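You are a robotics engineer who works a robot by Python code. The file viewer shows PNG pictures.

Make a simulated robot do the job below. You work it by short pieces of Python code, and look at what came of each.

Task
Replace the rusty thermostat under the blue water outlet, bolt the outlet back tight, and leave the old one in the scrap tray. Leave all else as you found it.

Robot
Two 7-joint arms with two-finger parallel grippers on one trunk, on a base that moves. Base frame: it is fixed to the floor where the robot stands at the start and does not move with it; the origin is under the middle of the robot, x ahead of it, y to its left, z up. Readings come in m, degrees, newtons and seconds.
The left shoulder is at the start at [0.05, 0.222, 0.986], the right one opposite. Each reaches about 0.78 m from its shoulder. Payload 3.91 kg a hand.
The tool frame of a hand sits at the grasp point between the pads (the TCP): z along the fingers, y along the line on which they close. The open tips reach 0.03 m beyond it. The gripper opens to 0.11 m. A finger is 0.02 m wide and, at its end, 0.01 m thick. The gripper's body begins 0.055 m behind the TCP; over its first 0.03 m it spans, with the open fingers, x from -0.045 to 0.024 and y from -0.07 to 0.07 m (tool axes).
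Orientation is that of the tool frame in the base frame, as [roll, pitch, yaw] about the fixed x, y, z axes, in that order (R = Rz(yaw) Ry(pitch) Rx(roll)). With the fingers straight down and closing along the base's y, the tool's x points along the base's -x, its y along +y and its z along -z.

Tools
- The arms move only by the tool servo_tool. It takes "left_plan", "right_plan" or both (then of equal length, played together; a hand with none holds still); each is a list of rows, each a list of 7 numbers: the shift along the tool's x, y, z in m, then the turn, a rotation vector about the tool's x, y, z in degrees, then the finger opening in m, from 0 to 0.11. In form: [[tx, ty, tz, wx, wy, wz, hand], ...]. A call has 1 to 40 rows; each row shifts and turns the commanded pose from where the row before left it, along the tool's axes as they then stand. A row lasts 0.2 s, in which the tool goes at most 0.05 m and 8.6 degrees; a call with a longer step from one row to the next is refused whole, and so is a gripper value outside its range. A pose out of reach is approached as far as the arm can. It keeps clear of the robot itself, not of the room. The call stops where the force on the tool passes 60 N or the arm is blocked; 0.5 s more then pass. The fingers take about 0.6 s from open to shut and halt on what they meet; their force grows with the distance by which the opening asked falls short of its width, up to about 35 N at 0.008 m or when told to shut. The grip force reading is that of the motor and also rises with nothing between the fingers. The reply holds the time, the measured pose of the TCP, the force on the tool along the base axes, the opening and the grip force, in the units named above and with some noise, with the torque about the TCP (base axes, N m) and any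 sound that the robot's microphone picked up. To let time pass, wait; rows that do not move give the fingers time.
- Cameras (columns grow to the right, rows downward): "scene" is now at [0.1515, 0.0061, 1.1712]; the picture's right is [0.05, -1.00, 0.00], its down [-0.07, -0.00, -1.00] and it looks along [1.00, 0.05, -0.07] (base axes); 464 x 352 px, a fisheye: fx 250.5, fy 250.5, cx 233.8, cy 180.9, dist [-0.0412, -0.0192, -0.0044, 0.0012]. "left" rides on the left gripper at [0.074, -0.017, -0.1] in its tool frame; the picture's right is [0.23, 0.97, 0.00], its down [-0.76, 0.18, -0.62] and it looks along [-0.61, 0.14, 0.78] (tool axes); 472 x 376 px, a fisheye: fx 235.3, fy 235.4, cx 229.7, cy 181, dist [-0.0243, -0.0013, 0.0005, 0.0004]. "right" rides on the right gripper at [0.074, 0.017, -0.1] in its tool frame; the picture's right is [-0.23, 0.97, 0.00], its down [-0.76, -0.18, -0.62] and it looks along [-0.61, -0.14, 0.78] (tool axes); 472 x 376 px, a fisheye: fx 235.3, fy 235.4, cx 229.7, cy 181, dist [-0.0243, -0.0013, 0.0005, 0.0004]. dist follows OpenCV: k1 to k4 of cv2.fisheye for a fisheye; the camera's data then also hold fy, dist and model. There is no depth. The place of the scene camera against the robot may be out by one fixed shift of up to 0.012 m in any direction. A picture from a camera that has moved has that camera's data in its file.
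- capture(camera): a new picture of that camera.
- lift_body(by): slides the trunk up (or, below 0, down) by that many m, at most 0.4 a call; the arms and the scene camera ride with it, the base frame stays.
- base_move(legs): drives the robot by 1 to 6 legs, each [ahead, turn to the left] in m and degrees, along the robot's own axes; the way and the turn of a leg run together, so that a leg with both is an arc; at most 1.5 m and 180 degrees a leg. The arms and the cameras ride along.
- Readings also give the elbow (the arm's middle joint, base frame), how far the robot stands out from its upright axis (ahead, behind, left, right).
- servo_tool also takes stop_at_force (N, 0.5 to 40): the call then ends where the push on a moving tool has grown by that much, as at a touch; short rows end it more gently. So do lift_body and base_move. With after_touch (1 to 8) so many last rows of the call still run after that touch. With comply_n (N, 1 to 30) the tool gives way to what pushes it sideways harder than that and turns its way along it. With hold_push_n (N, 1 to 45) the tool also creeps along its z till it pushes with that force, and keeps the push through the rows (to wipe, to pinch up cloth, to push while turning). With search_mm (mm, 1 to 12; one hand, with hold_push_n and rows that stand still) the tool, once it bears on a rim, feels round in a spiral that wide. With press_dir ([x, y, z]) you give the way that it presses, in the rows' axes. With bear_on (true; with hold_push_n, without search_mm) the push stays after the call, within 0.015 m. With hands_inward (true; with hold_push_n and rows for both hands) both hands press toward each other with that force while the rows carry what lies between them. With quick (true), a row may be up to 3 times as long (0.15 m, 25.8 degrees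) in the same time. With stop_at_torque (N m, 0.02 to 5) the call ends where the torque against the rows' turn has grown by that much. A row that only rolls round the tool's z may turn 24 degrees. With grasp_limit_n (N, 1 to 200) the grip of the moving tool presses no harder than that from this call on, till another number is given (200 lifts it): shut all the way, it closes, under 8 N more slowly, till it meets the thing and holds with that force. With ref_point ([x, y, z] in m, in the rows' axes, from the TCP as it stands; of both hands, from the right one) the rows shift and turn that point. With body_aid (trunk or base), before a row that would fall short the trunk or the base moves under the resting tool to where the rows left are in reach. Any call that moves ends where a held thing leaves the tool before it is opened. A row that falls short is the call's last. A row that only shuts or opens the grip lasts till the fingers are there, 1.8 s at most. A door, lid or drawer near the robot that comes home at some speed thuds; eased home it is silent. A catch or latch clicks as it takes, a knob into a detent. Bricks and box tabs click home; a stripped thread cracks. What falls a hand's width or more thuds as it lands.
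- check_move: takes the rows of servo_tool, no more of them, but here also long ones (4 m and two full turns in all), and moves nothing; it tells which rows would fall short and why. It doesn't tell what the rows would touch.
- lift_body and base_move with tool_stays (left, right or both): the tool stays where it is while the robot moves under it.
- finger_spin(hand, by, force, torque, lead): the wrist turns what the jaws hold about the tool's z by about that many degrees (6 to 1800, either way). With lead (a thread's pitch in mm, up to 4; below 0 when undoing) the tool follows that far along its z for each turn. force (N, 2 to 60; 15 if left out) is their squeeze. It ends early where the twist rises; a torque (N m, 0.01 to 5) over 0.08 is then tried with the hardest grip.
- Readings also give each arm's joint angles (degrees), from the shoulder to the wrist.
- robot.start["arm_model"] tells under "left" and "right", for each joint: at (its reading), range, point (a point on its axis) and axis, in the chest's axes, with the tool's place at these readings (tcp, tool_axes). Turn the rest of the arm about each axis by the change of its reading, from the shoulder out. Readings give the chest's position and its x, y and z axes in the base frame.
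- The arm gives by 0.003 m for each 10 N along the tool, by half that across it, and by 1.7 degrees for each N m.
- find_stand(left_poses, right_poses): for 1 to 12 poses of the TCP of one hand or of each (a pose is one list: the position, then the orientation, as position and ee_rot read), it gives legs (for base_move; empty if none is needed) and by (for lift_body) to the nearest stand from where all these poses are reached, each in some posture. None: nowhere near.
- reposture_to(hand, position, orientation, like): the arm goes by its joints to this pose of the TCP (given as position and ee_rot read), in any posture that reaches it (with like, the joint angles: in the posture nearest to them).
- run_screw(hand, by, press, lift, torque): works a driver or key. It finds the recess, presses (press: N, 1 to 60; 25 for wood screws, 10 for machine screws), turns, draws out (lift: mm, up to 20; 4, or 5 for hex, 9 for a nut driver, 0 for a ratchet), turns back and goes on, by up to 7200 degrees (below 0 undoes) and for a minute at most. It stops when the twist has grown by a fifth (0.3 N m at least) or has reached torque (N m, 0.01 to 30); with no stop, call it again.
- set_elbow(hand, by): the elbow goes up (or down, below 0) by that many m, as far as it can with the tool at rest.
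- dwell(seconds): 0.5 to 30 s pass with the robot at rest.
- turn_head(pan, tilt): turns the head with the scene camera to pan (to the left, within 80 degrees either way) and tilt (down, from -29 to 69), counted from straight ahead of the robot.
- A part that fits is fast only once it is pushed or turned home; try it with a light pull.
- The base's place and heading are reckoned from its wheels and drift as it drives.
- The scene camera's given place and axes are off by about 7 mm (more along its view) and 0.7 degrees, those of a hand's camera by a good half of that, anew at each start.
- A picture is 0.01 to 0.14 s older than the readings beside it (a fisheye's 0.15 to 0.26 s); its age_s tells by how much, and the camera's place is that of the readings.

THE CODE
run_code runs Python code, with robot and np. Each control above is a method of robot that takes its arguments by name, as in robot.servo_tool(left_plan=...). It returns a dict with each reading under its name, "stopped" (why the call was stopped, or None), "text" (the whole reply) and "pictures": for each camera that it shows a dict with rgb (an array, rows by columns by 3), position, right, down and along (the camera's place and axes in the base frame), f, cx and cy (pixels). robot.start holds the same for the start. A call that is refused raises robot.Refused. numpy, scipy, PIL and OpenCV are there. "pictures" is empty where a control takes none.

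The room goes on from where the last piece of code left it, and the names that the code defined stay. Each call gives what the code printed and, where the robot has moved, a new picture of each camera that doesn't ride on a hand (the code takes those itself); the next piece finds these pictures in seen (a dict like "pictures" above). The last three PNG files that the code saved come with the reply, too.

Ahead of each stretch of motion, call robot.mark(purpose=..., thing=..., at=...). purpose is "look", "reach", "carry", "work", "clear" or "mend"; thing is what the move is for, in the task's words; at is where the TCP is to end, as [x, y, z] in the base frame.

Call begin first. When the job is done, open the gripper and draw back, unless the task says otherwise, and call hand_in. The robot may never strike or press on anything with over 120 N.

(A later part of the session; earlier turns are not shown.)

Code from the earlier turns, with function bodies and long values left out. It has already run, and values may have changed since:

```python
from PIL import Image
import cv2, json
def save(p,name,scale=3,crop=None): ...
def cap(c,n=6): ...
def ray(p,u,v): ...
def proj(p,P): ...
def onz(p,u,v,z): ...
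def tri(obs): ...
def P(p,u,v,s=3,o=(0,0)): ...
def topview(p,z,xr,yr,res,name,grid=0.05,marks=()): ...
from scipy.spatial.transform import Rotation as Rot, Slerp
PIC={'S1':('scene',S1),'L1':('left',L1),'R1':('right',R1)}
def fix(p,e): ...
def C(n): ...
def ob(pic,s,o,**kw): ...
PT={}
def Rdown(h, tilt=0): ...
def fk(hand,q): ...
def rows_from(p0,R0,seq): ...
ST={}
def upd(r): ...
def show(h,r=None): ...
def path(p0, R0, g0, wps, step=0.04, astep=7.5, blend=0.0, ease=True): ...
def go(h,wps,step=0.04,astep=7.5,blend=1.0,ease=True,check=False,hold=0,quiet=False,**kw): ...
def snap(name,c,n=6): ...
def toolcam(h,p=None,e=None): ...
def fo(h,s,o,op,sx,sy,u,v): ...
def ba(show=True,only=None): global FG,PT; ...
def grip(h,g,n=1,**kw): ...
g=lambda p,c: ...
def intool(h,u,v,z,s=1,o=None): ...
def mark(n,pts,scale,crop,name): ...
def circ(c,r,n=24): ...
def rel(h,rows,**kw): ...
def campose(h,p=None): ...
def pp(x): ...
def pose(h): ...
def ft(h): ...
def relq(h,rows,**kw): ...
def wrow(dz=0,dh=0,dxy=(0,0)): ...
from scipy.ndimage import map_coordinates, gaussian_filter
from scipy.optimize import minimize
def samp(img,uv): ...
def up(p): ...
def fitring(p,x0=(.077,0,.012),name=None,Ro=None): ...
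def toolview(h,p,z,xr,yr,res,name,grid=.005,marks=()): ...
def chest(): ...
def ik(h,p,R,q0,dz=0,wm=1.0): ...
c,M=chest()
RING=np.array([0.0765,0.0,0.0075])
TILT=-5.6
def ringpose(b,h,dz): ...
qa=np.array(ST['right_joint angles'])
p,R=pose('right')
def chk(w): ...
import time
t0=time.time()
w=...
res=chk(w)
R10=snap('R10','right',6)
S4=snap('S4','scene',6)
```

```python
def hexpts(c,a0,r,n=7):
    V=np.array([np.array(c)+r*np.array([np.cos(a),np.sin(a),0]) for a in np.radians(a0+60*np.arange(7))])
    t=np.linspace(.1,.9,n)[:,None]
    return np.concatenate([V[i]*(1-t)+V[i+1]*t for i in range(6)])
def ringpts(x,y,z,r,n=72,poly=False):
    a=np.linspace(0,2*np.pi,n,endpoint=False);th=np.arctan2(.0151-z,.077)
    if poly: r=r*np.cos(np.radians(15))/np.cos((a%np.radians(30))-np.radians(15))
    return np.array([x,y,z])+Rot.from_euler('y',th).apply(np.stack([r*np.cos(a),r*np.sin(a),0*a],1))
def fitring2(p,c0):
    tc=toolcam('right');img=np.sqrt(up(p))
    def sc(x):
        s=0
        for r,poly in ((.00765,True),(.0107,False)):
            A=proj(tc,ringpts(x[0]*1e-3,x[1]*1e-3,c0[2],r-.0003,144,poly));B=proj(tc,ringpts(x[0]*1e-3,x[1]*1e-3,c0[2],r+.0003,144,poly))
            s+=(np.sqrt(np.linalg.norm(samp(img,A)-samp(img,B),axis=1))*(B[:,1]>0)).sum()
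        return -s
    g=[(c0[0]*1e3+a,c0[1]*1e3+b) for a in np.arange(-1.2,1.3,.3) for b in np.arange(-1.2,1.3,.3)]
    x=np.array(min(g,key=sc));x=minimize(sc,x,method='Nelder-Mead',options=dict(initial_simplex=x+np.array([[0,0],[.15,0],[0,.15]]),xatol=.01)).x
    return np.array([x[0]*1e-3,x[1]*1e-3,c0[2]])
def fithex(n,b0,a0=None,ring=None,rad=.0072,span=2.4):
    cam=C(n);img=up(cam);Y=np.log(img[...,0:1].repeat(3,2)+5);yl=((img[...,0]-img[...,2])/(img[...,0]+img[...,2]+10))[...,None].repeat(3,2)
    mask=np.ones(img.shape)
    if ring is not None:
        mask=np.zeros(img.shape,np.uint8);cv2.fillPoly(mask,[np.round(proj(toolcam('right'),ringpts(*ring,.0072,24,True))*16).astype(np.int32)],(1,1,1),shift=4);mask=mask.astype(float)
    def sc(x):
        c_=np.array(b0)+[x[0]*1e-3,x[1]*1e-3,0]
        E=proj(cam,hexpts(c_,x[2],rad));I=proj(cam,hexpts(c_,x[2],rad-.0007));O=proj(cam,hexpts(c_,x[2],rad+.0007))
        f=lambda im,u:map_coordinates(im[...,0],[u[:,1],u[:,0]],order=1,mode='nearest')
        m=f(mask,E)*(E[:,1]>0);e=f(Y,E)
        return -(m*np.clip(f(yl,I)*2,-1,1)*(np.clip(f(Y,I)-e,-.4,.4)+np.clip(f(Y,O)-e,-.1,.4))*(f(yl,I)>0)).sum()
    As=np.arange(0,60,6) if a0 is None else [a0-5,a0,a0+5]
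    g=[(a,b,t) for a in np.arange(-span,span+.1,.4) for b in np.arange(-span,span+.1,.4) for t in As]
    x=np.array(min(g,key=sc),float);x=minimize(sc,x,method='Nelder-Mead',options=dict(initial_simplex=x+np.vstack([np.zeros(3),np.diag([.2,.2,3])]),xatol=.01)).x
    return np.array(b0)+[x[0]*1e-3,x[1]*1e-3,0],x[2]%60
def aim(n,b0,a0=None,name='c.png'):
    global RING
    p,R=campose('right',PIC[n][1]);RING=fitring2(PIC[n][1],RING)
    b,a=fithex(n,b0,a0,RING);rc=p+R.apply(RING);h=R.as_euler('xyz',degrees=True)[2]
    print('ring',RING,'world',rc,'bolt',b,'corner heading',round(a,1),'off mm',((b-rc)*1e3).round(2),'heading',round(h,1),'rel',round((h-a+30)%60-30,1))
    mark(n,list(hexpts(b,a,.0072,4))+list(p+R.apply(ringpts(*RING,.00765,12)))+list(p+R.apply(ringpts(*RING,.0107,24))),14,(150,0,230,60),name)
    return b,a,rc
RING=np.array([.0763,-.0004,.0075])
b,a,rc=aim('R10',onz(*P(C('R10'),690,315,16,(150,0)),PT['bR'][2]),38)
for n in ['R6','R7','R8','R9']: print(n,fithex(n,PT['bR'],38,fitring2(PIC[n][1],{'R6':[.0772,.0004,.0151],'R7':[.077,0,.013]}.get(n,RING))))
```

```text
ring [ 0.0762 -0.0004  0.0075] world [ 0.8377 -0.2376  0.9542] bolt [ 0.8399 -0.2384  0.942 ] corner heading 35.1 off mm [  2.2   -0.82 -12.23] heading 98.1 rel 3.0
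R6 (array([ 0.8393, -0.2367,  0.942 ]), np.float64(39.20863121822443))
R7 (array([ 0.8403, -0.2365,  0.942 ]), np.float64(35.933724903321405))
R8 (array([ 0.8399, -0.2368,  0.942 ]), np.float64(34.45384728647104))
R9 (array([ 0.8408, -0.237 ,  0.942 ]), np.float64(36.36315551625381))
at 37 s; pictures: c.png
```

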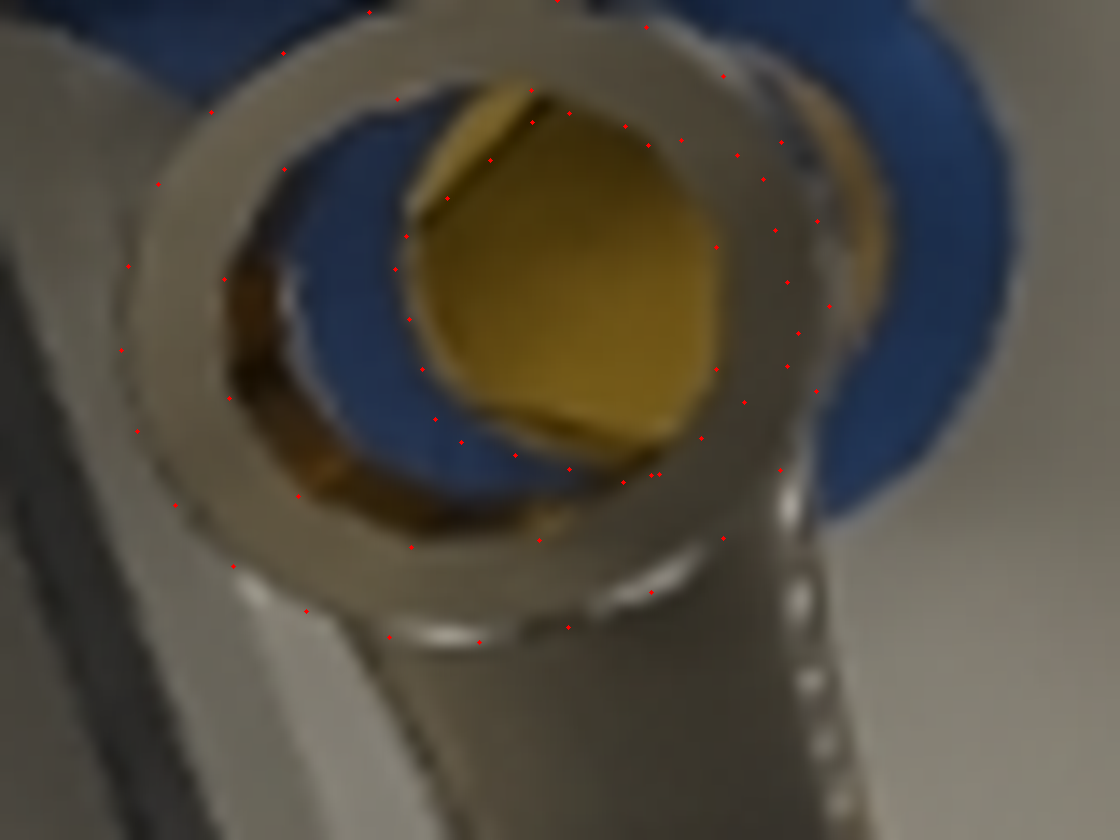

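```python
def fithex(n,b0,a0=None,ring=None,rad=.0071,span=2.4,full=False):
    cam=C(n);img=up(cam);Y=np.log(img[...,0]+img[...,1]+20);yl=((img[...,0]-img[...,2])/(img[...,0]+img[...,2]+10))
    mask=np.ones(img.shape[:2])
    if ring is not None:
        mask=np.zeros(img.shape[:2],np.uint8);cv2.fillPoly(mask,[np.round(proj(toolcam('right'),ringpts(*ring,.0072,24,True))*16).astype(np.int32)],1,shift=4);mask=mask.astype(float)
    f=lambda im,u:map_coordinates(im,[u[:,1],u[:,0]],order=1,mode='nearest')
    def sc(x):
        c_=np.array(b0)+[x[0]*1e-3,x[1]*1e-3,0]
        E=proj(cam,hexpts(c_,x[2],rad));I=proj(cam,hexpts(c_,x[2],rad-.0009));O=proj(cam,hexpts(c_,x[2],rad+.0009))
        m=f(mask,E)*(E[:,1]>0);e=f(Y,E)
        return -(m*np.clip(np.minimum(f(Y,I)-e,f(Y,O)-e),0,.5)*(f(yl,I)>.2)).sum()
    As=np.arange(0,60,6) if a0 is None else [a0-5,a0,a0+5]
    g=[(a,b,t) for a in np.arange(-span,span+.1,.3) for b in np.arange(-span,span+.1,.3) for t in As]
    x=np.array(min(g,key=sc),float);s=minimize(sc,x,method='Nelder-Mead',options=dict(initial_simplex=x+np.vstack([np.zeros(3),np.diag([.2,.2,3])]),xatol=.01));x=s.x
    out=np.array(b0)+[x[0]*1e-3,x[1]*1e-3,0],x[2]%60
    return out+(s.fun,) if full else out
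for n in ['R6','R7','R8','R9','R10']:
    rg=fitring2(PIC[n][1],{'R6':[.0772,.0004,.0151],'R7':[.077,0,.013]}.get(n,RING))
    for rad in (.0068,.0071,.0074): print(n,rad,fithex(n,PT['bR']+[.001,0,0],38,rg,rad,full=True))
b,a,rc=aim('R10',onz(*P(C('R10'),690,315,16,(150,0)),PT['bR'][2]),38)
```

```text
R6 0.0068 (array([ 0.84  , -0.2346,  0.942 ]), np.float64(32.775492323298735), np.float64(-1.7019263426412312))
R6 0.0071 (array([ 0.84  , -0.2349,  0.942 ]), np.float64(32.931928978807704), np.float64(-1.622032457782021))
R6 0.0074 (array([ 0.8375, -0.2339,  0.942 ]), np.float64(30.04443991988488), np.float64(-1.8711800712840185))
R7 0.0068 (array([ 0.8398, -0.2367,  0.942 ]), np.float64(37.35753923720746), np.float64(-6.335219627698898))
R7 0.0071 (array([ 0.8402, -0.2365,  0.942 ]), np.float64(34.64505112379288), np.float64(-7.66553536276334))
R7 0.0074 (array([ 0.8405, -0.2366,  0.942 ]), np.float64(37.83496690737687), np.float64(-7.035941869903292))
R8 0.0068 (array([ 0.8397, -0.2368,  0.942 ]), np.float64(35.81511703041828), np.float64(-9.433317795883799))
R8 0.0071 (array([ 0.84  , -0.2367,  0.942 ]), np.float64(34.29642973483779), np.float64(-8.691658715279729))
R8 0.0074 (array([ 0.8392, -0.2368,  0.942 ]), np.float64(41.819609262195456), np.float64(-7.197007479020266))
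R9 0.0068 (array([ 0.8407, -0.2373,  0.942 ]), np.float64(39.95512654831131), np.float64(-4.803840704430371))
R9 0.0071 (array([ 0.8396, -0.2381,  0.942 ]), np.float64(39.69344877930176), np.float64(-4.2382986265119635))
R9 0.0074 (array([ 0.8401, -0.2381,  0.942 ]), np.float64(31.675246236488597), np.float64(-3.554406331295058))
R10 0.0068 (array([ 0.8408, -0.2375,  0.942 ]), np.float64(41.799330131744156), np.float64(-1.3017858047998565))
R10 0.0071 (array([ 0.8413, -0.2375,  0.942 ]), np.float64(44.38873395864792), np.float64(-1.2691483226384015))
R10 0.0074 (array([ 0.8414, -0.2376,  0.942 ]), np.float64(39.06286363798273), np.float64(-1.1999730147515697))
ring [ 0.0762 -0.0004  0.0075] world [ 0.8377 -0.2376  0.9542] bolt [ 0.8397 -0.2388  0.942 ] corner heading 39.8 off mm [  1.98  -1.17 -12.23] heading 98.1 rel -1.7
at 37 s; pictures: c.png
```

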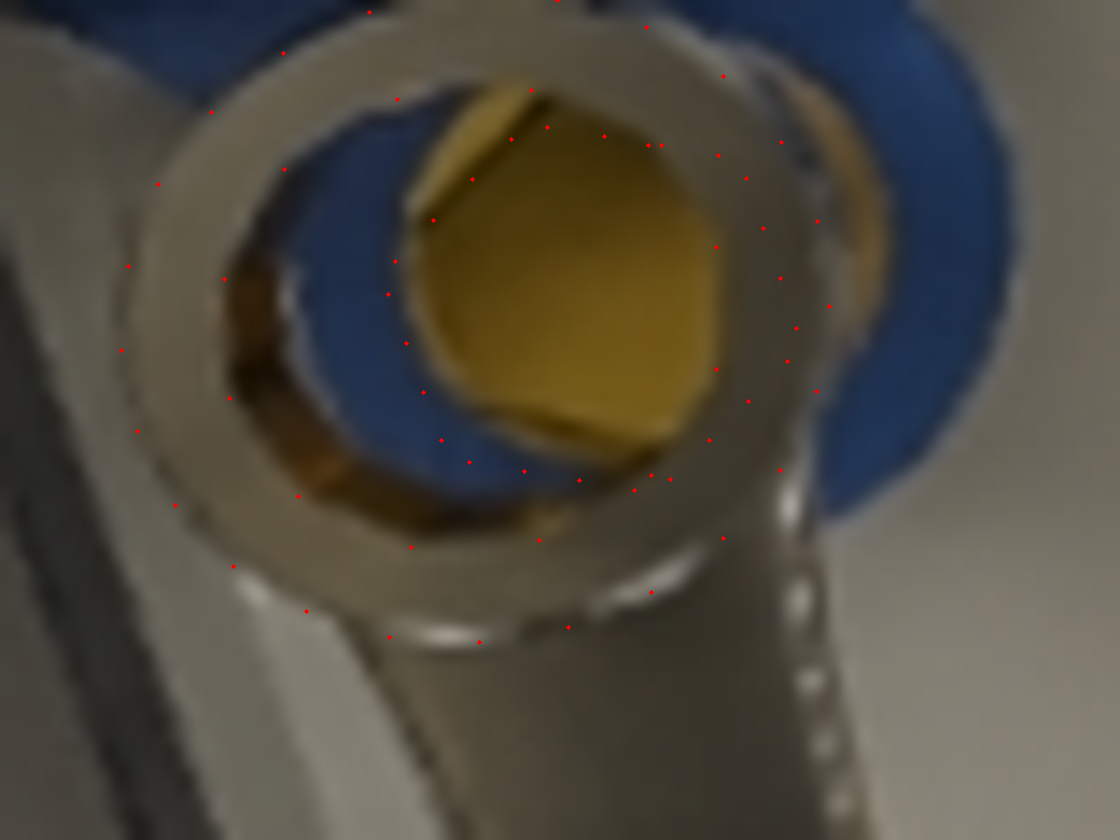

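```python
def bview(n,b,a,name=None,half=.012,res=.00004,rad=.0072):
    im=topview(C(n),b[2],(b[0]-half,b[0]+half),(b[1]-half,b[1]+half),res,None,0)
    im=np.clip(im.astype(float)*1.4,0,255).astype(np.uint8)[:int(2*half/res)-1,:int(2*half/res)-1].copy()
    px=lambda X:(int(round((b[1]+half-X[1])/res)),int(round((b[0]+half-X[0])/res)))
    for X in hexpts(b,a,rad,5): cv2.circle(im,px(X),2,(255,0,0),-1)
    cv2.drawMarker(im,px(b),(255,0,0),0,12,1)
    if name: Image.fromarray(im).save(name)
    return im
Image.fromarray(np.vstack([np.hstack([bview('R10',[.8407,-.2370,.942],37),bview('R8',[.8398,-.2367,.942],37)]),np.hstack([bview('R6',[.8393,-.2365,.942],37),bview('R7',[.8402,-.2365,.942],37)])])).save('a.png')
```

```text
at 37 s; pictures: a.png
```

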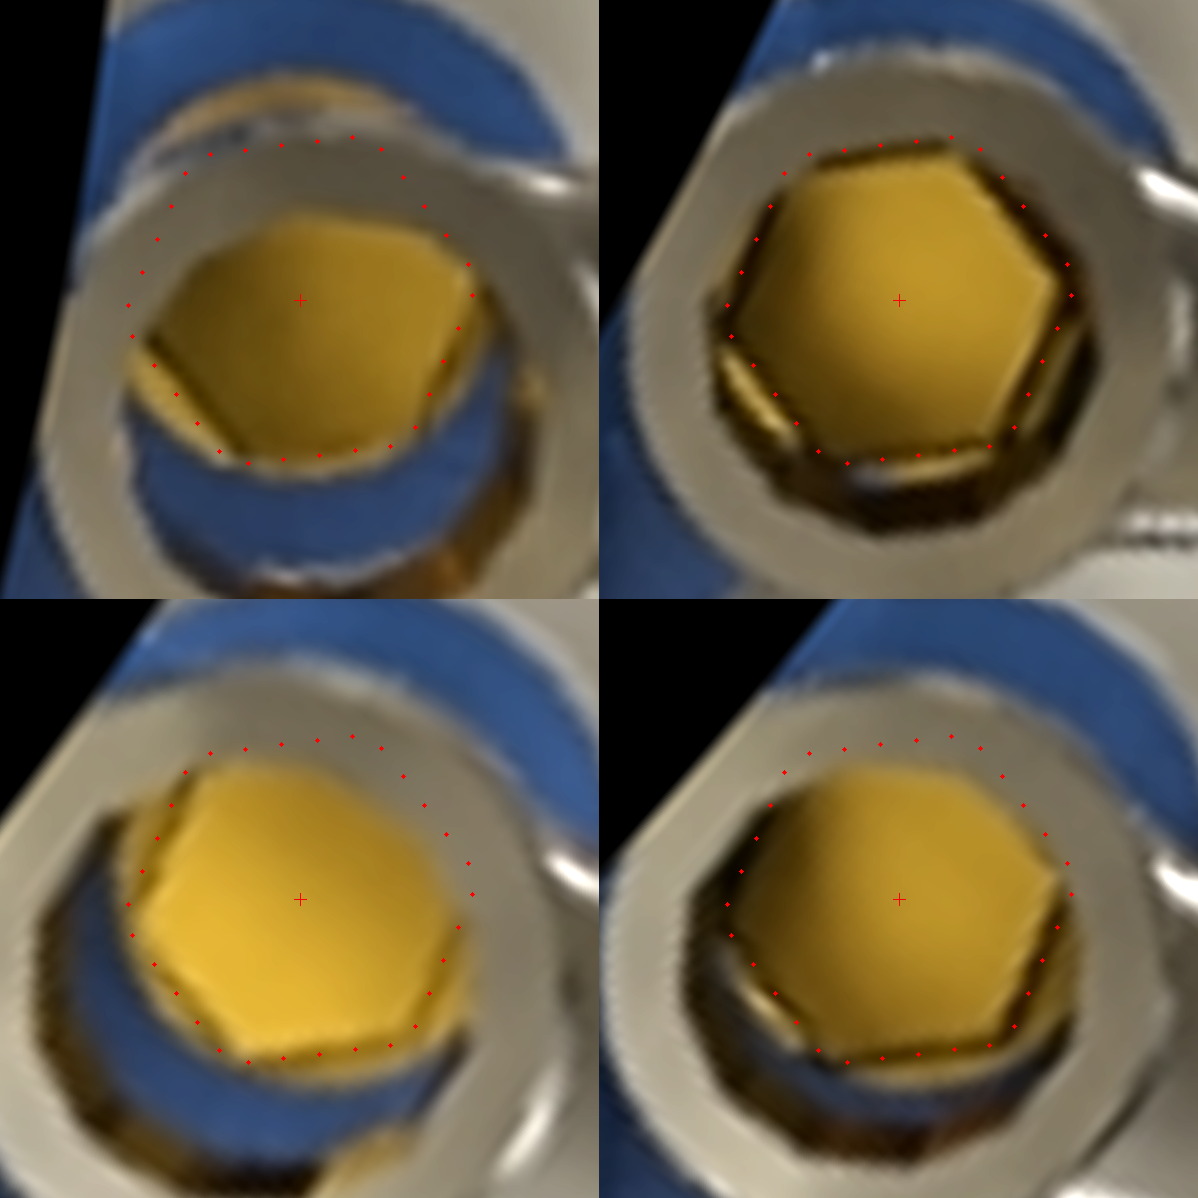

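```python
robot.mark(purpose='work',thing='the right bolt of the outlet',at=list(ringpose(PT['bR'],135,0.002)[0]))
REF=[0.0766,-0.0002,0.0115]
relq('right',[wrow(-.0016,-.5,(.0014,.0001))]*2+[[0]*6]*2,ref_point=REF)
def look(n,b,a):
    global RING
    snap(n,'right',6);p,R=campose('right',PIC[n][1]);RING=fitring2(PIC[n][1],RING);rc=p+R.apply(RING);print('ring',RING,'world',rc)
    im=bview(n,[rc[0],rc[1],b[2]],a)
    S=snap('Sx','scene',4);u,v=proj(C('Sx'),b).astype(int)
    s=np.array(Image.fromarray(S['rgb'][v-17:v+13,u-15:u+15]).resize(im.shape[:2],Image.LANCZOS))
    Image.fromarray(np.hstack([im,s])).save('a.png');return rc
rc=look('R11',PT['bR'],37)
```

```text
t 38.3 [ 0.8502 -0.3114  0.9651] [-179.91    5.56   97.27] ref [ 0.8405 -0.2369  0.9462] [ 0.39 -0.14  1.02] [-0.01  0.04 -0.02] 0.0123  
ring [ 0.0762 -0.0004  0.0075] world [ 0.8403 -0.2369  0.9502]
at 38 s; pictures: scene, a.png
```

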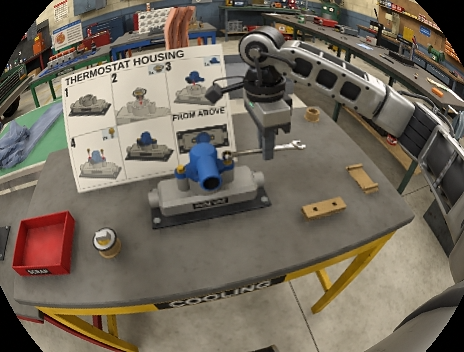

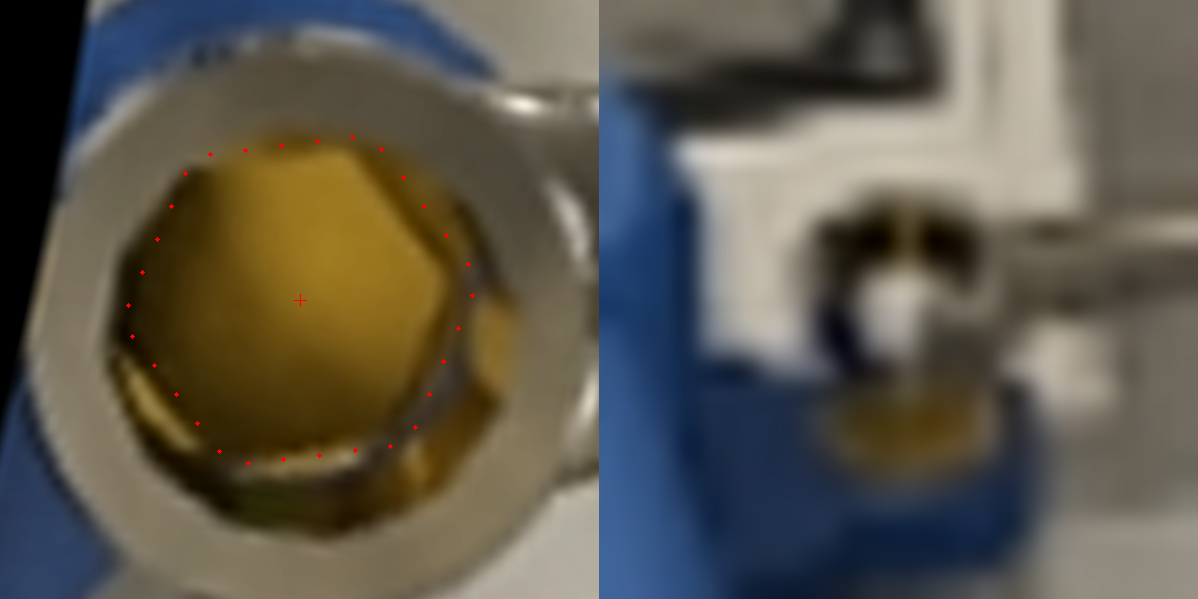

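```python
relq('right',[wrow(-.0003,0,(0,.0006))]+[wrow(-.0011)]*2+[[0]*6]*2,ref_point=REF)
rc=look('R11',PT['bR'],37)
```

```text
t 39.4 [ 0.8493 -0.3108  0.9633] [-179.87    5.5    97.14] ref [ 0.8397 -0.2362  0.9445] [0.11 0.2  0.64] [ 0.01 -0.05  0.01] 0.0123  
ring [ 0.0762 -0.0004  0.0075] world [ 0.8395 -0.2363  0.9485]
at 39 s; pictures: scene, a.png
```

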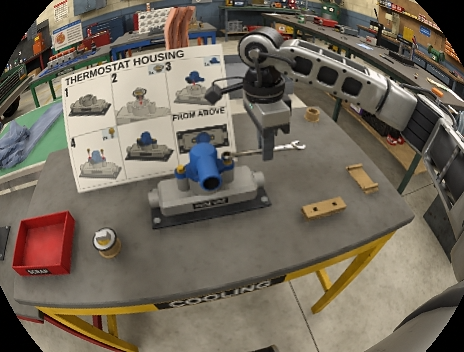

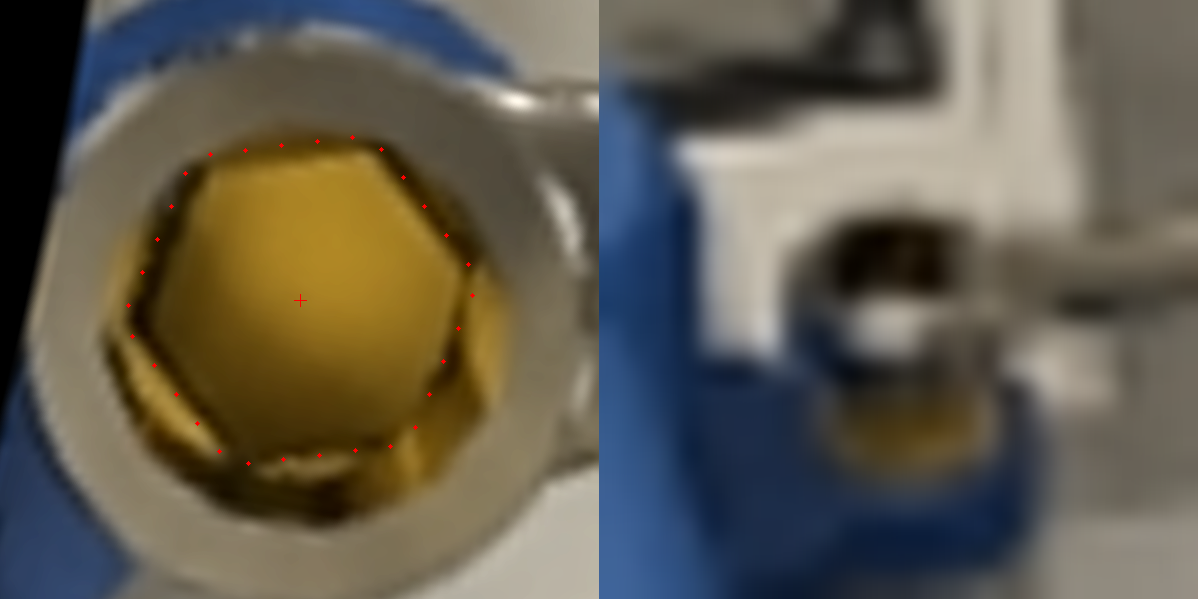

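```python
for i in range(3):
    relq('right',[wrow(-.001)]*2+[[0]*6],ref_point=REF)
    if ft('right')[1][1]>0.07: break
rc=look('R11',PT['bR'],37)
```

```text
t 40.1 [ 0.8497 -0.3095  0.9632] [-179.87    5.41   97.25] ref [ 0.84   -0.235   0.9445] [-0.29  0.07 -0.88] [ 0.03  0.11 -0.03] 0.0123  
ring [ 0.0762 -0.0004  0.0075] world [ 0.8398 -0.2351  0.9485]
at 40 s; pictures: scene, a.png
```

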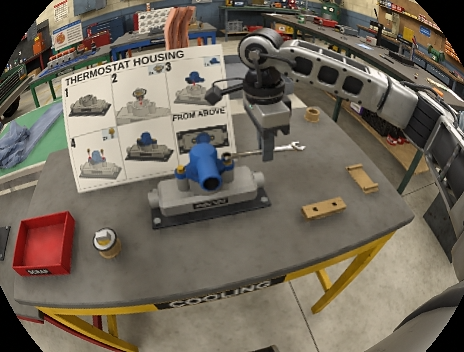

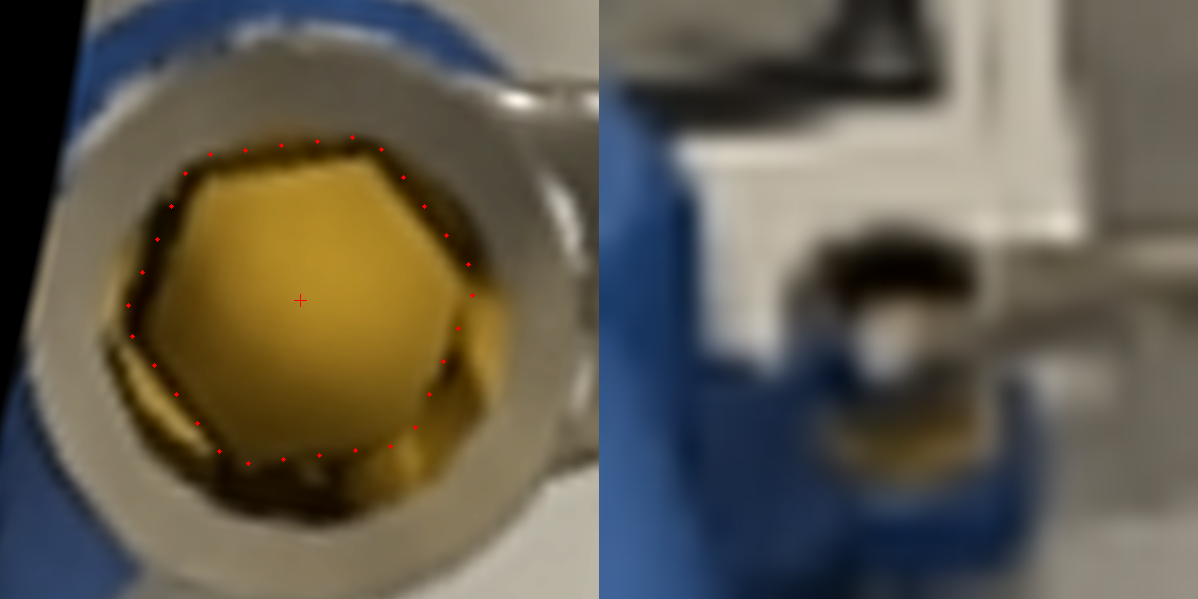

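```python
for i in range(3):
    relq('right',[wrow(0,2.5)]*2+[[0]*6],ref_point=REF)
    if abs(ft('right')[0][1])>4: break
rc=look('R11',PT['bR'],37)
```

```text
t 40.8 [ 0.8555 -0.3099  0.9627] [179.87   5.32 102.07] ref [ 0.8396 -0.2364  0.9441] [-0.22 -0.67  0.52] [ 0.01  0.02 -0.02] 0.0123  
t 41.7 [ 0.8613 -0.3088  0.9626] [-179.94    5.54  107.23] ref [ 0.8389 -0.2371  0.9438] [-0.54 -1.89 -1.85] [ 0.    0.17 -0.1 ] 0.0123  
t 42.4 [ 0.869  -0.3051  0.9623] [-179.92    5.5   112.18] ref [ 0.8404 -0.2356  0.9435] [-1.43 -0.79 -0.16] [ 0.01  0.07 -0.11] 0.0123  
ring [ 0.0762 -0.0004  0.0075] world [ 0.8402 -0.2356  0.9475]
at 42 s; pictures: scene, a.png
```

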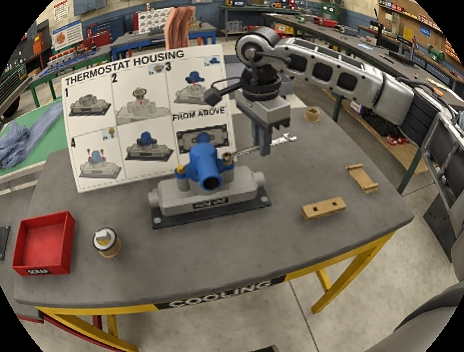

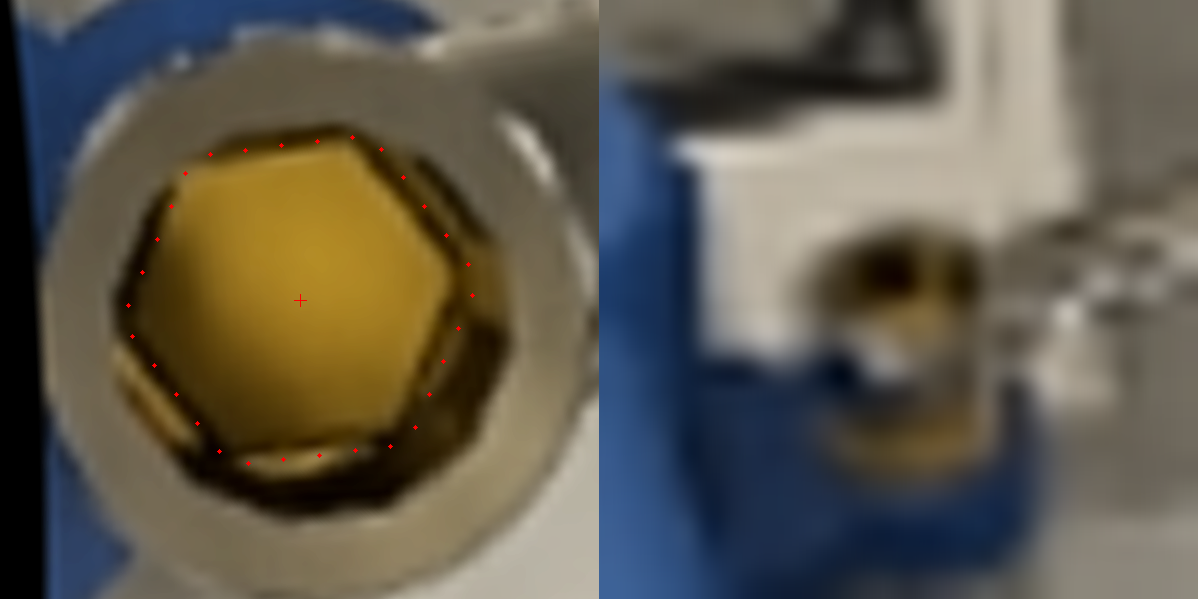

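```python
GP=np.array([0.8493,-0.5833,0.8541])
Rr=Rdown(188,TILT);pr=GP-Rr.apply([0,0,.02])
p,R=pose('right')
w=[(p+[0,0,.03],R),([0.845,-0.47,0.98],Rdown(150,TILT)),(pr+[0,0,.04],Rr),(pr+[0,0,.003],Rr)]
go('right',w,check=True)
```

```text
14 every row is in reach
at 42 s; pictures: scene
```

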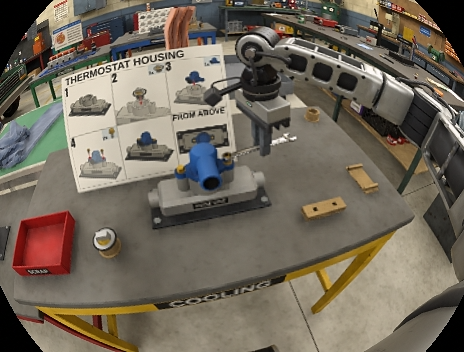

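```python
robot.mark(purpose='mend',thing='the wrench, to take it by the other end',at=list(pr))
go('right',w,hold=1)
rel('right',[wrow(-.0015)]*4,stop_at_force=4)
pp(pose('right'));print(pr)
save(snap('Rx','right',3),'a.png',2)
```

```text
t 45.6 p [0.8479, -0.5846, 0.8772] rot [-179.9, 5.8, -172.3] F [0.1, -0.3, -0.8] T [0.0, -0.02, 0.0] open 0.0123 gf 35.2 
  q [73.7, 74.5, -82.8, 89.9, -96.0, 75.9, -164.4] chest z 1.1348 stopped None
  >> right joints allow a turn about the tool's z of: [330.0, 0.0]
t 46.8 p [0.8485, -0.5844, 0.8749] rot [-179.9, 5.7, -172.4] F [-0.4, -0.1, 0.1] T [0.02, 0.04, 0.02] open 0.0123 gf 35.2 
  q [73.5, 74.4, -82.9, 89.8, -96.1, 75.7, -164.4] chest z 1.1348 stopped stopped in row 4 (right hand): the force on the tool changed by as much as was asked; the commanded pose now lies on the row's line, as far along as the tool got
  >> right joints allow a turn about the tool's z of: [330.0, 0.0]
  >> stopped in row 4 (right hand): the force on the tool changed by as much as was asked; the commanded pose now lies on the row's line, as far along as the tool got
[ 0.8466 -0.5847  0.8753] [-179.88    5.6  -172.24]
[ 0.8474 -0.5836  0.874 ]
at 47 s; pictures: scene, a.png
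```

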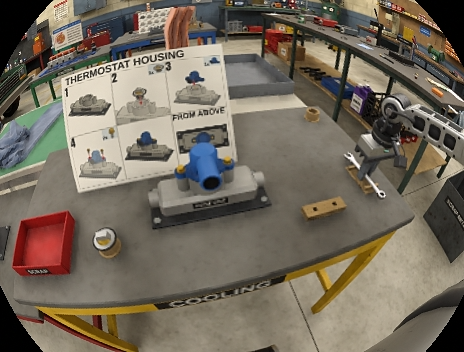

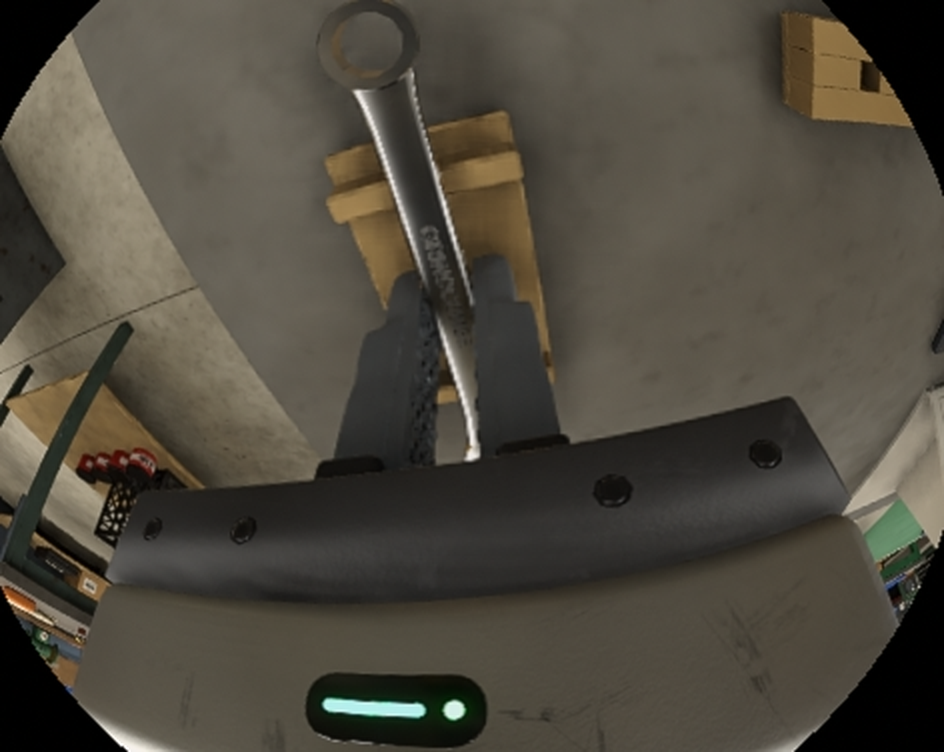

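```python
grip('right',0.028)
WG=np.array([0.8500,-0.5838,0.8745])
p,R=pose('right')
A=WG+[0,0,.028]
seq=[(p+[0,0,.008],R,.028),(p+[0,0,.02],Rdown(188,-3),.028),(A,Rdown(181),.028)]
seq+=[(A,Rdown(h),.028) for h in (166,143,120,97,74,51,29,14)]
seq+=[(WG+[0,0,.021],Rdown(8),.028),(WG+[0,0,.011],Rdown(8),.028),(WG+[0,0,.004],Rdown(8),.028),(WG,Rdown(8),.028)]+[(WG,Rdown(8),.028)]*2
rows=[[0. if abs(a)<1e-7 else a for a in r] for r in rows_from(p,R,seq)]
print(robot.check_move(right_plan=rows)['text'])
rel('right',rows);pp(pose('right'))
save(snap('R12','right',6),'a.png',3)
```

```text
t 47.3 p [0.8485, -0.5844, 0.8749] rot [-179.9, 5.7, -172.4] F [-0.2, -0.3, 0.4] T [0.0, 0.01, 0.04] open 0.0278 gf 0.0 
  q [73.5, 74.4, -82.9, 89.8, -96.1, 75.7, -164.4] chest z 1.1348 stopped None
  >> left_mean force: [0.42, -0.05, -0.1]
  >> right_mean force: [-0.17, -0.04, 0.34]
  >> right joints allow a turn about the tool's z of: [330.0, 0.0]
every row is in reach
t 50.8 p [0.8512, -0.5837, 0.874] rot [-180.0, -0.1, 8.4] F [1.5, -0.9, 0.2] T [-0.01, 0.02, 0.01] open 0.0278 gf 0.0 
  q [71.8, 70.1, -79.4, 84.0, -95.4, 82.8, 13.0] chest z 1.1347 stopped None
  >> left_mean force: [0.23, -0.1, 0.03]
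  >> right_mean force: [0.23, -0.14, 0.53]
  >> right joints allow a turn about the tool's z of: [160.0, -180.0]
[ 0.8499 -0.5844  0.8733] [179.94  -0.12   8.29]
at 51 s; pictures: scene, a.png
```

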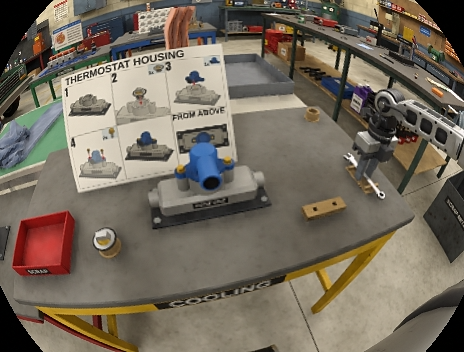

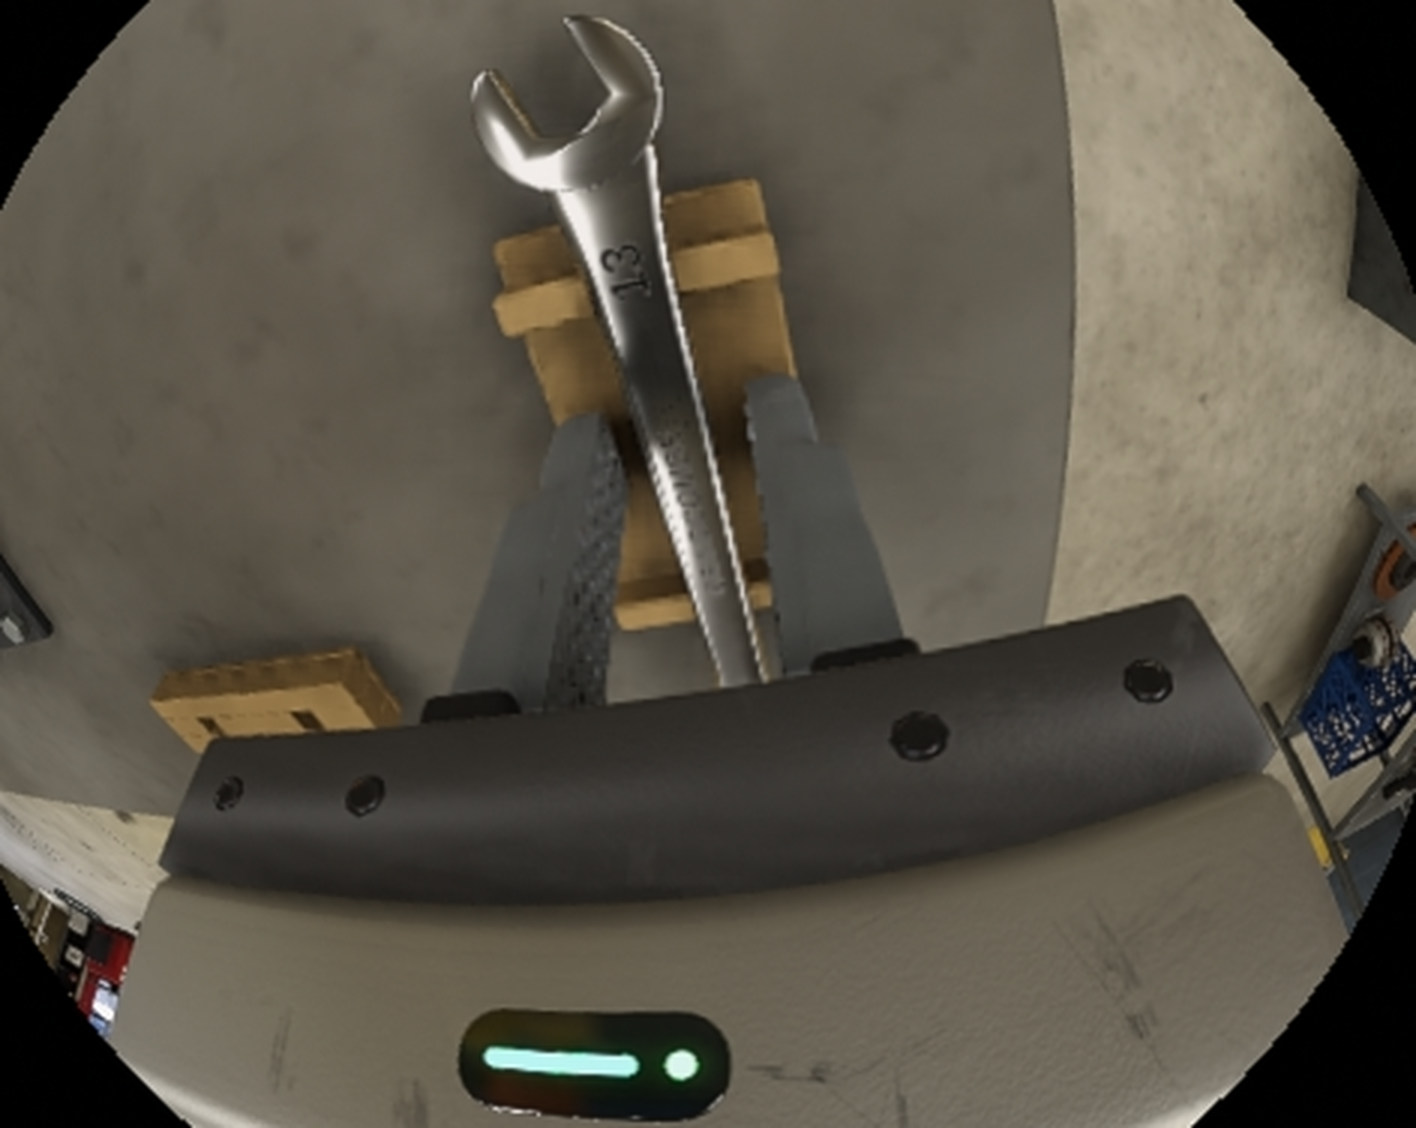

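```python
grip('right',0.0,2)
R13=snap('R13','right',8);WG2=pose('right');pp(WG2)
toolview('right',R13,.017,(.05,.092),(-.02,.02),.00005,'a.png',.005)
```

```text
t 51.6 p [0.8511, -0.5837, 0.8741] rot [-180.0, -0.1, 8.4] F [-0.7, 0.9, 0.2] T [-0.01, 0.01, 0.01] open 0.0127 gf 35.0 
  q [71.8, 70.1, -79.4, 84.0, -95.4, 82.9, 13.0] chest z 1.1347 stopped None
  >> left_mean force: [0.07, 0.02, 0.09]
  >> right_mean force: [-0.1, -0.12, 0.39]
  >> right joints allow a turn about the tool's z of: [160.0, -180.0]
[ 0.8498 -0.5844  0.8733] [179.94  -0.12   8.3 ]
at 52 s; pictures: scene, a.png
```

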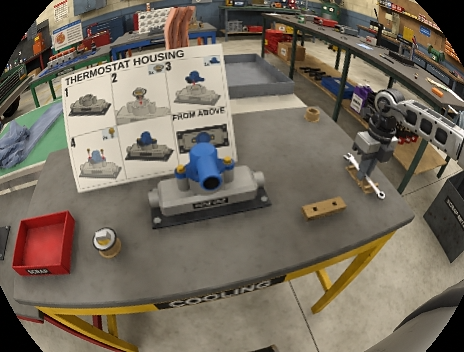

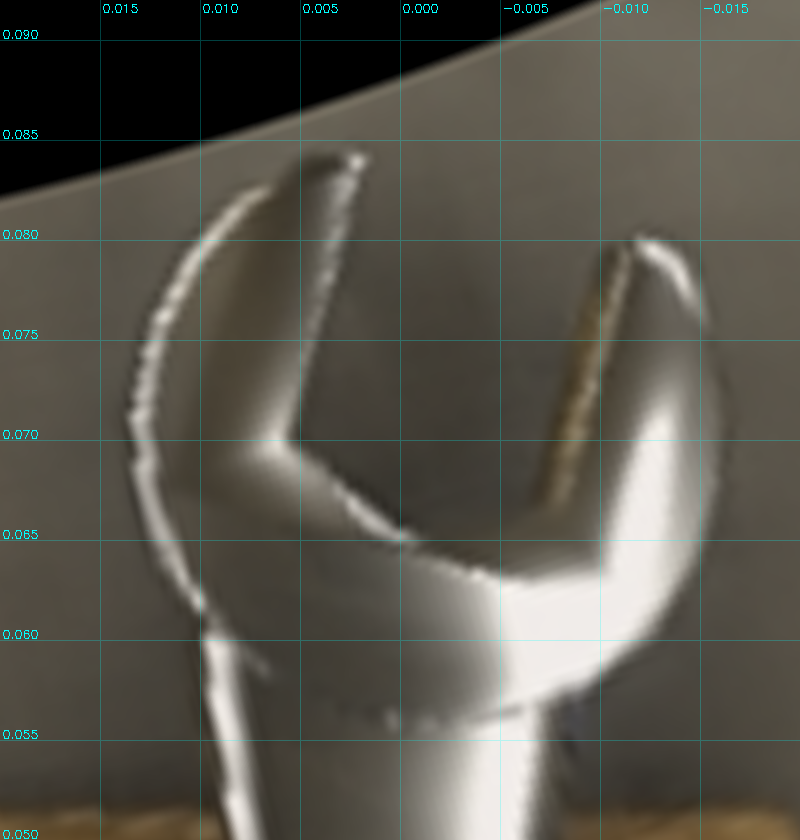

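```python
JAW=np.array([.0745,-.0027,.0195]);JA=14.5
BR=np.array([.8400,-.2366,.942]);BL=BR+(PT['bL']-PT['bR']);print(BL)
def jawpose(b,a,back=0,dz=0):
    R=Rdown(a-JA);d=np.array([np.cos(np.radians(a)),np.sin(np.radians(a)),0])
    return (np.array(b)+[0,0,-.0028+dz]-back*d-R.apply(JAW),R)
robot.mark(purpose='carry',thing='the wrench, to the right bolt of the outlet',at=list(jawpose(BR,97)[0]))
p,R=pose('right')
w=[(p+[0,0,.04],R),([.838,-.46,.96],Rdown(50)),jawpose(BR,97,.04,.002),jawpose(BR,97,.013)]
go('right',w,hold=2,astep=8)
def jlook(n,b,a,z=None):
    snap(n,'right',6);p,R=campose('right',PIC[n][1]);j=p+R.apply(JAW);print('jaw world',j,R.as_euler('xyz',degrees=True)[2]+JA)
    zt=R.inv().apply(np.array(b)-p)[2] if z is None else z
    d=np.array([np.cos(np.radians(JA)),-np.sin(np.radians(JA)),0])
    im=toolview('right',PIC[n][1],zt,(.058,.094),(-.02,.016),.00006,None,.005,[JAW+t*d for t in (0,.004,.008,.012)])[:598,:598]
    S=snap('Sx','scene',4);u,v=proj(C('Sx'),b).astype(int)
    s=np.array(Image.fromarray(S['rgb'][v-20:v+20,u-20:u+20]).resize((598,598),Image.LANCZOS))
    Image.fromarray(np.hstack([im,s])).save('a.png');return j
jlook('R14',BR,97)
```

```text
[ 0.8277 -0.1473  0.9419]
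t 54.8 p [0.8374, -0.3226, 0.9593] rot [-179.9, -0.1, 82.4] F [0.3, -2.0, 0.0] T [-0.02, 0.02, 0.06] open 0.0127 gf 35.1 
  q [83.8, 41.8, -78.7, 96.5, -93.7, 97.7, -20.7] chest z 1.1344 stopped None
  >> left_mean force: [0.0, -0.11, -0.07]
  >> right_mean force: [-0.04, -0.4, -0.96]
  >> right joints allow a turn about the tool's z of: [190.0, -150.0]
jaw world [ 0.8435 -0.2486  0.9406] 96.83278651469219
at 55 s; pictures: scene, a.png
```

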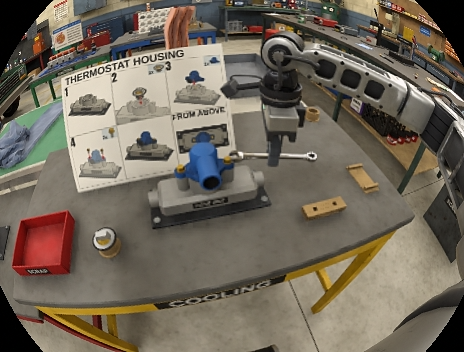

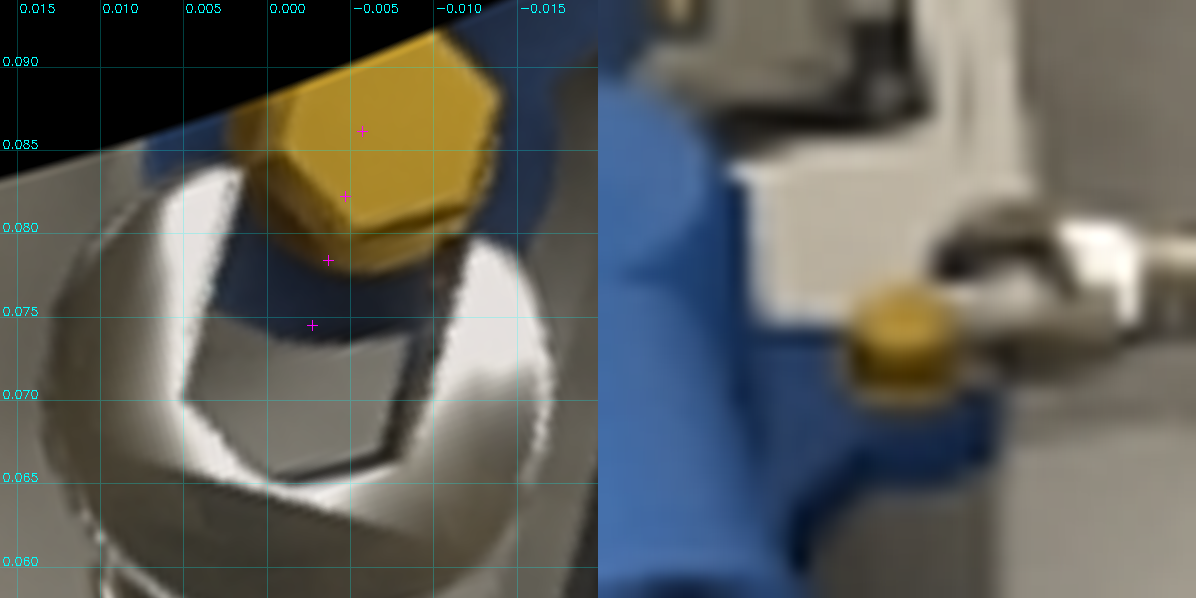

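```python
REF=list(JAW)
def jrow(f=0,l=0,dz=0,dh=0):  # forward along jaw, left (ccw side), up
    a=np.radians(pose('right')[1].as_euler('xyz',degrees=True)[2]+JA)
    return wrow(dz,dh,(f*np.cos(a)-l*np.sin(a),f*np.sin(a)+l*np.cos(a)))
robot.mark(purpose='work',thing='the right bolt of the outlet',at=list(jawpose(BR,137)[0]))
relq('right',[jrow(.0005,.0017,-.0012)]+[jrow(.0025)]*5+[[0]*6]*2,ref_point=REF,stop_at_force=8)
jlook('R15',BR,97)
```

```text
t 56.6 [ 0.8344 -0.3104  0.9589] [-179.92   -0.1    82.43] ref [ 0.8415 -0.2361  0.9395] [-0.68 -0.88  0.75] [ 0.04 -0.05 -0.1 ] 0.0127  
jaw world [ 0.8415 -0.2361  0.9395] 96.92824149214091
at 57 s; pictures: scene, a.png
```

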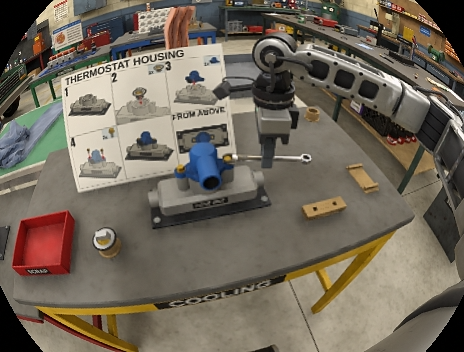

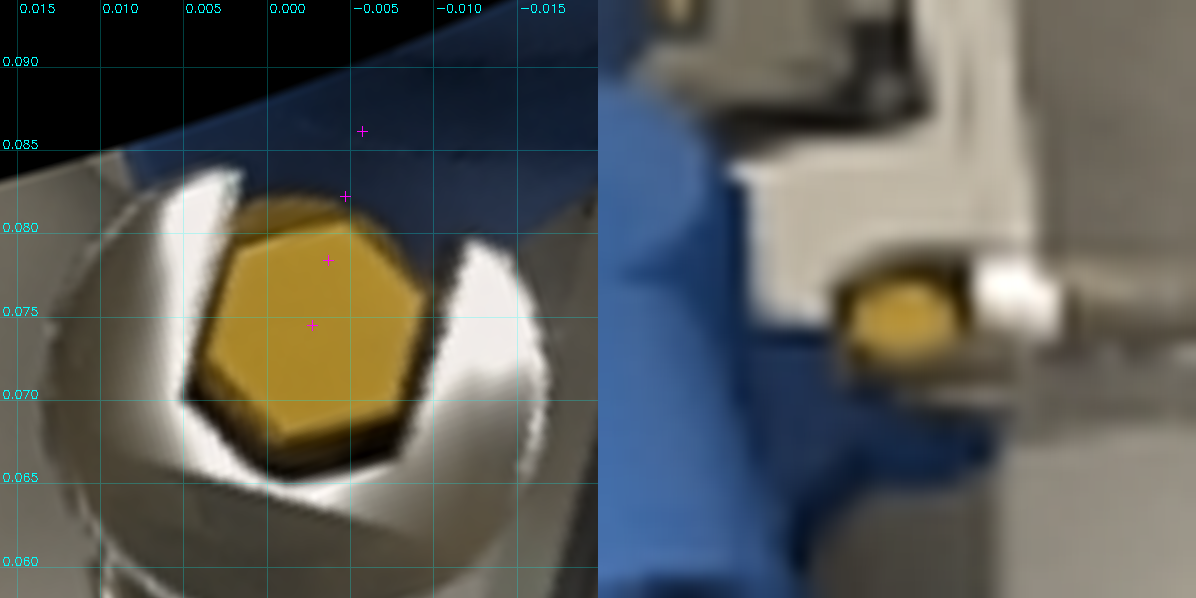

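```python
def bt():
    R=pose('right')[1];F=R.inv().apply(ST['right_contact_force']);T=R.inv().apply(ST['right_wrist_torque'])
    return (T-np.cross(REF,F))[2]
relq('right',[jrow(.001,0,-.0003,1.5)],ref_point=REF)
JAW=np.array([.0735,-.0025,.0195]);REF=list(JAW)
for i in range(3):
    relq('right',[wrow(0,2.5)]*2,ref_point=REF);print('  bolt torque',bt())
    if abs(ft('right')[0][1])>25: break
jlook('R15',BR,97)
```

```text
t 57.2 [ 0.8347 -0.3099  0.9583] [-179.77   -0.09   84.02] ref [ 0.8397 -0.2355  0.939 ] [-0.06  0.41  1.1 ] [ 0.03 -0.02 -0.05] 0.0127  
t 57.9 [ 0.841  -0.3098  0.9579] [-179.85   -0.01   88.61] ref [ 0.8403 -0.2363  0.9385] [ 0.08 -1.    0.3 ] [0.13 0.02 0.03] 0.0127  
  bolt torque 0.10338200239551842
t 58.8 [ 0.8476 -0.31    0.9575] [-179.64   -0.14   94.14] ref [ 0.8397 -0.2368  0.9382] [-2.02 -1.15 -0.1 ] [ 0.11  0.01 -0.08] 0.0127  
  bolt torque 0.009774122626068374
t 59.6 [ 0.8531 -0.3093  0.959 ] [-179.95    0.23   98.79] ref [ 0.8394 -0.2371  0.9392] [ 0.51 -1.94  1.3 ] [ 0.06 -0.05 -0.11] 0.0127  
  bolt torque 0.03148429307501928
jaw world [ 0.8394 -0.2371  0.9392] 113.28959334232928
at 60 s; pictures: scene, a.png
```

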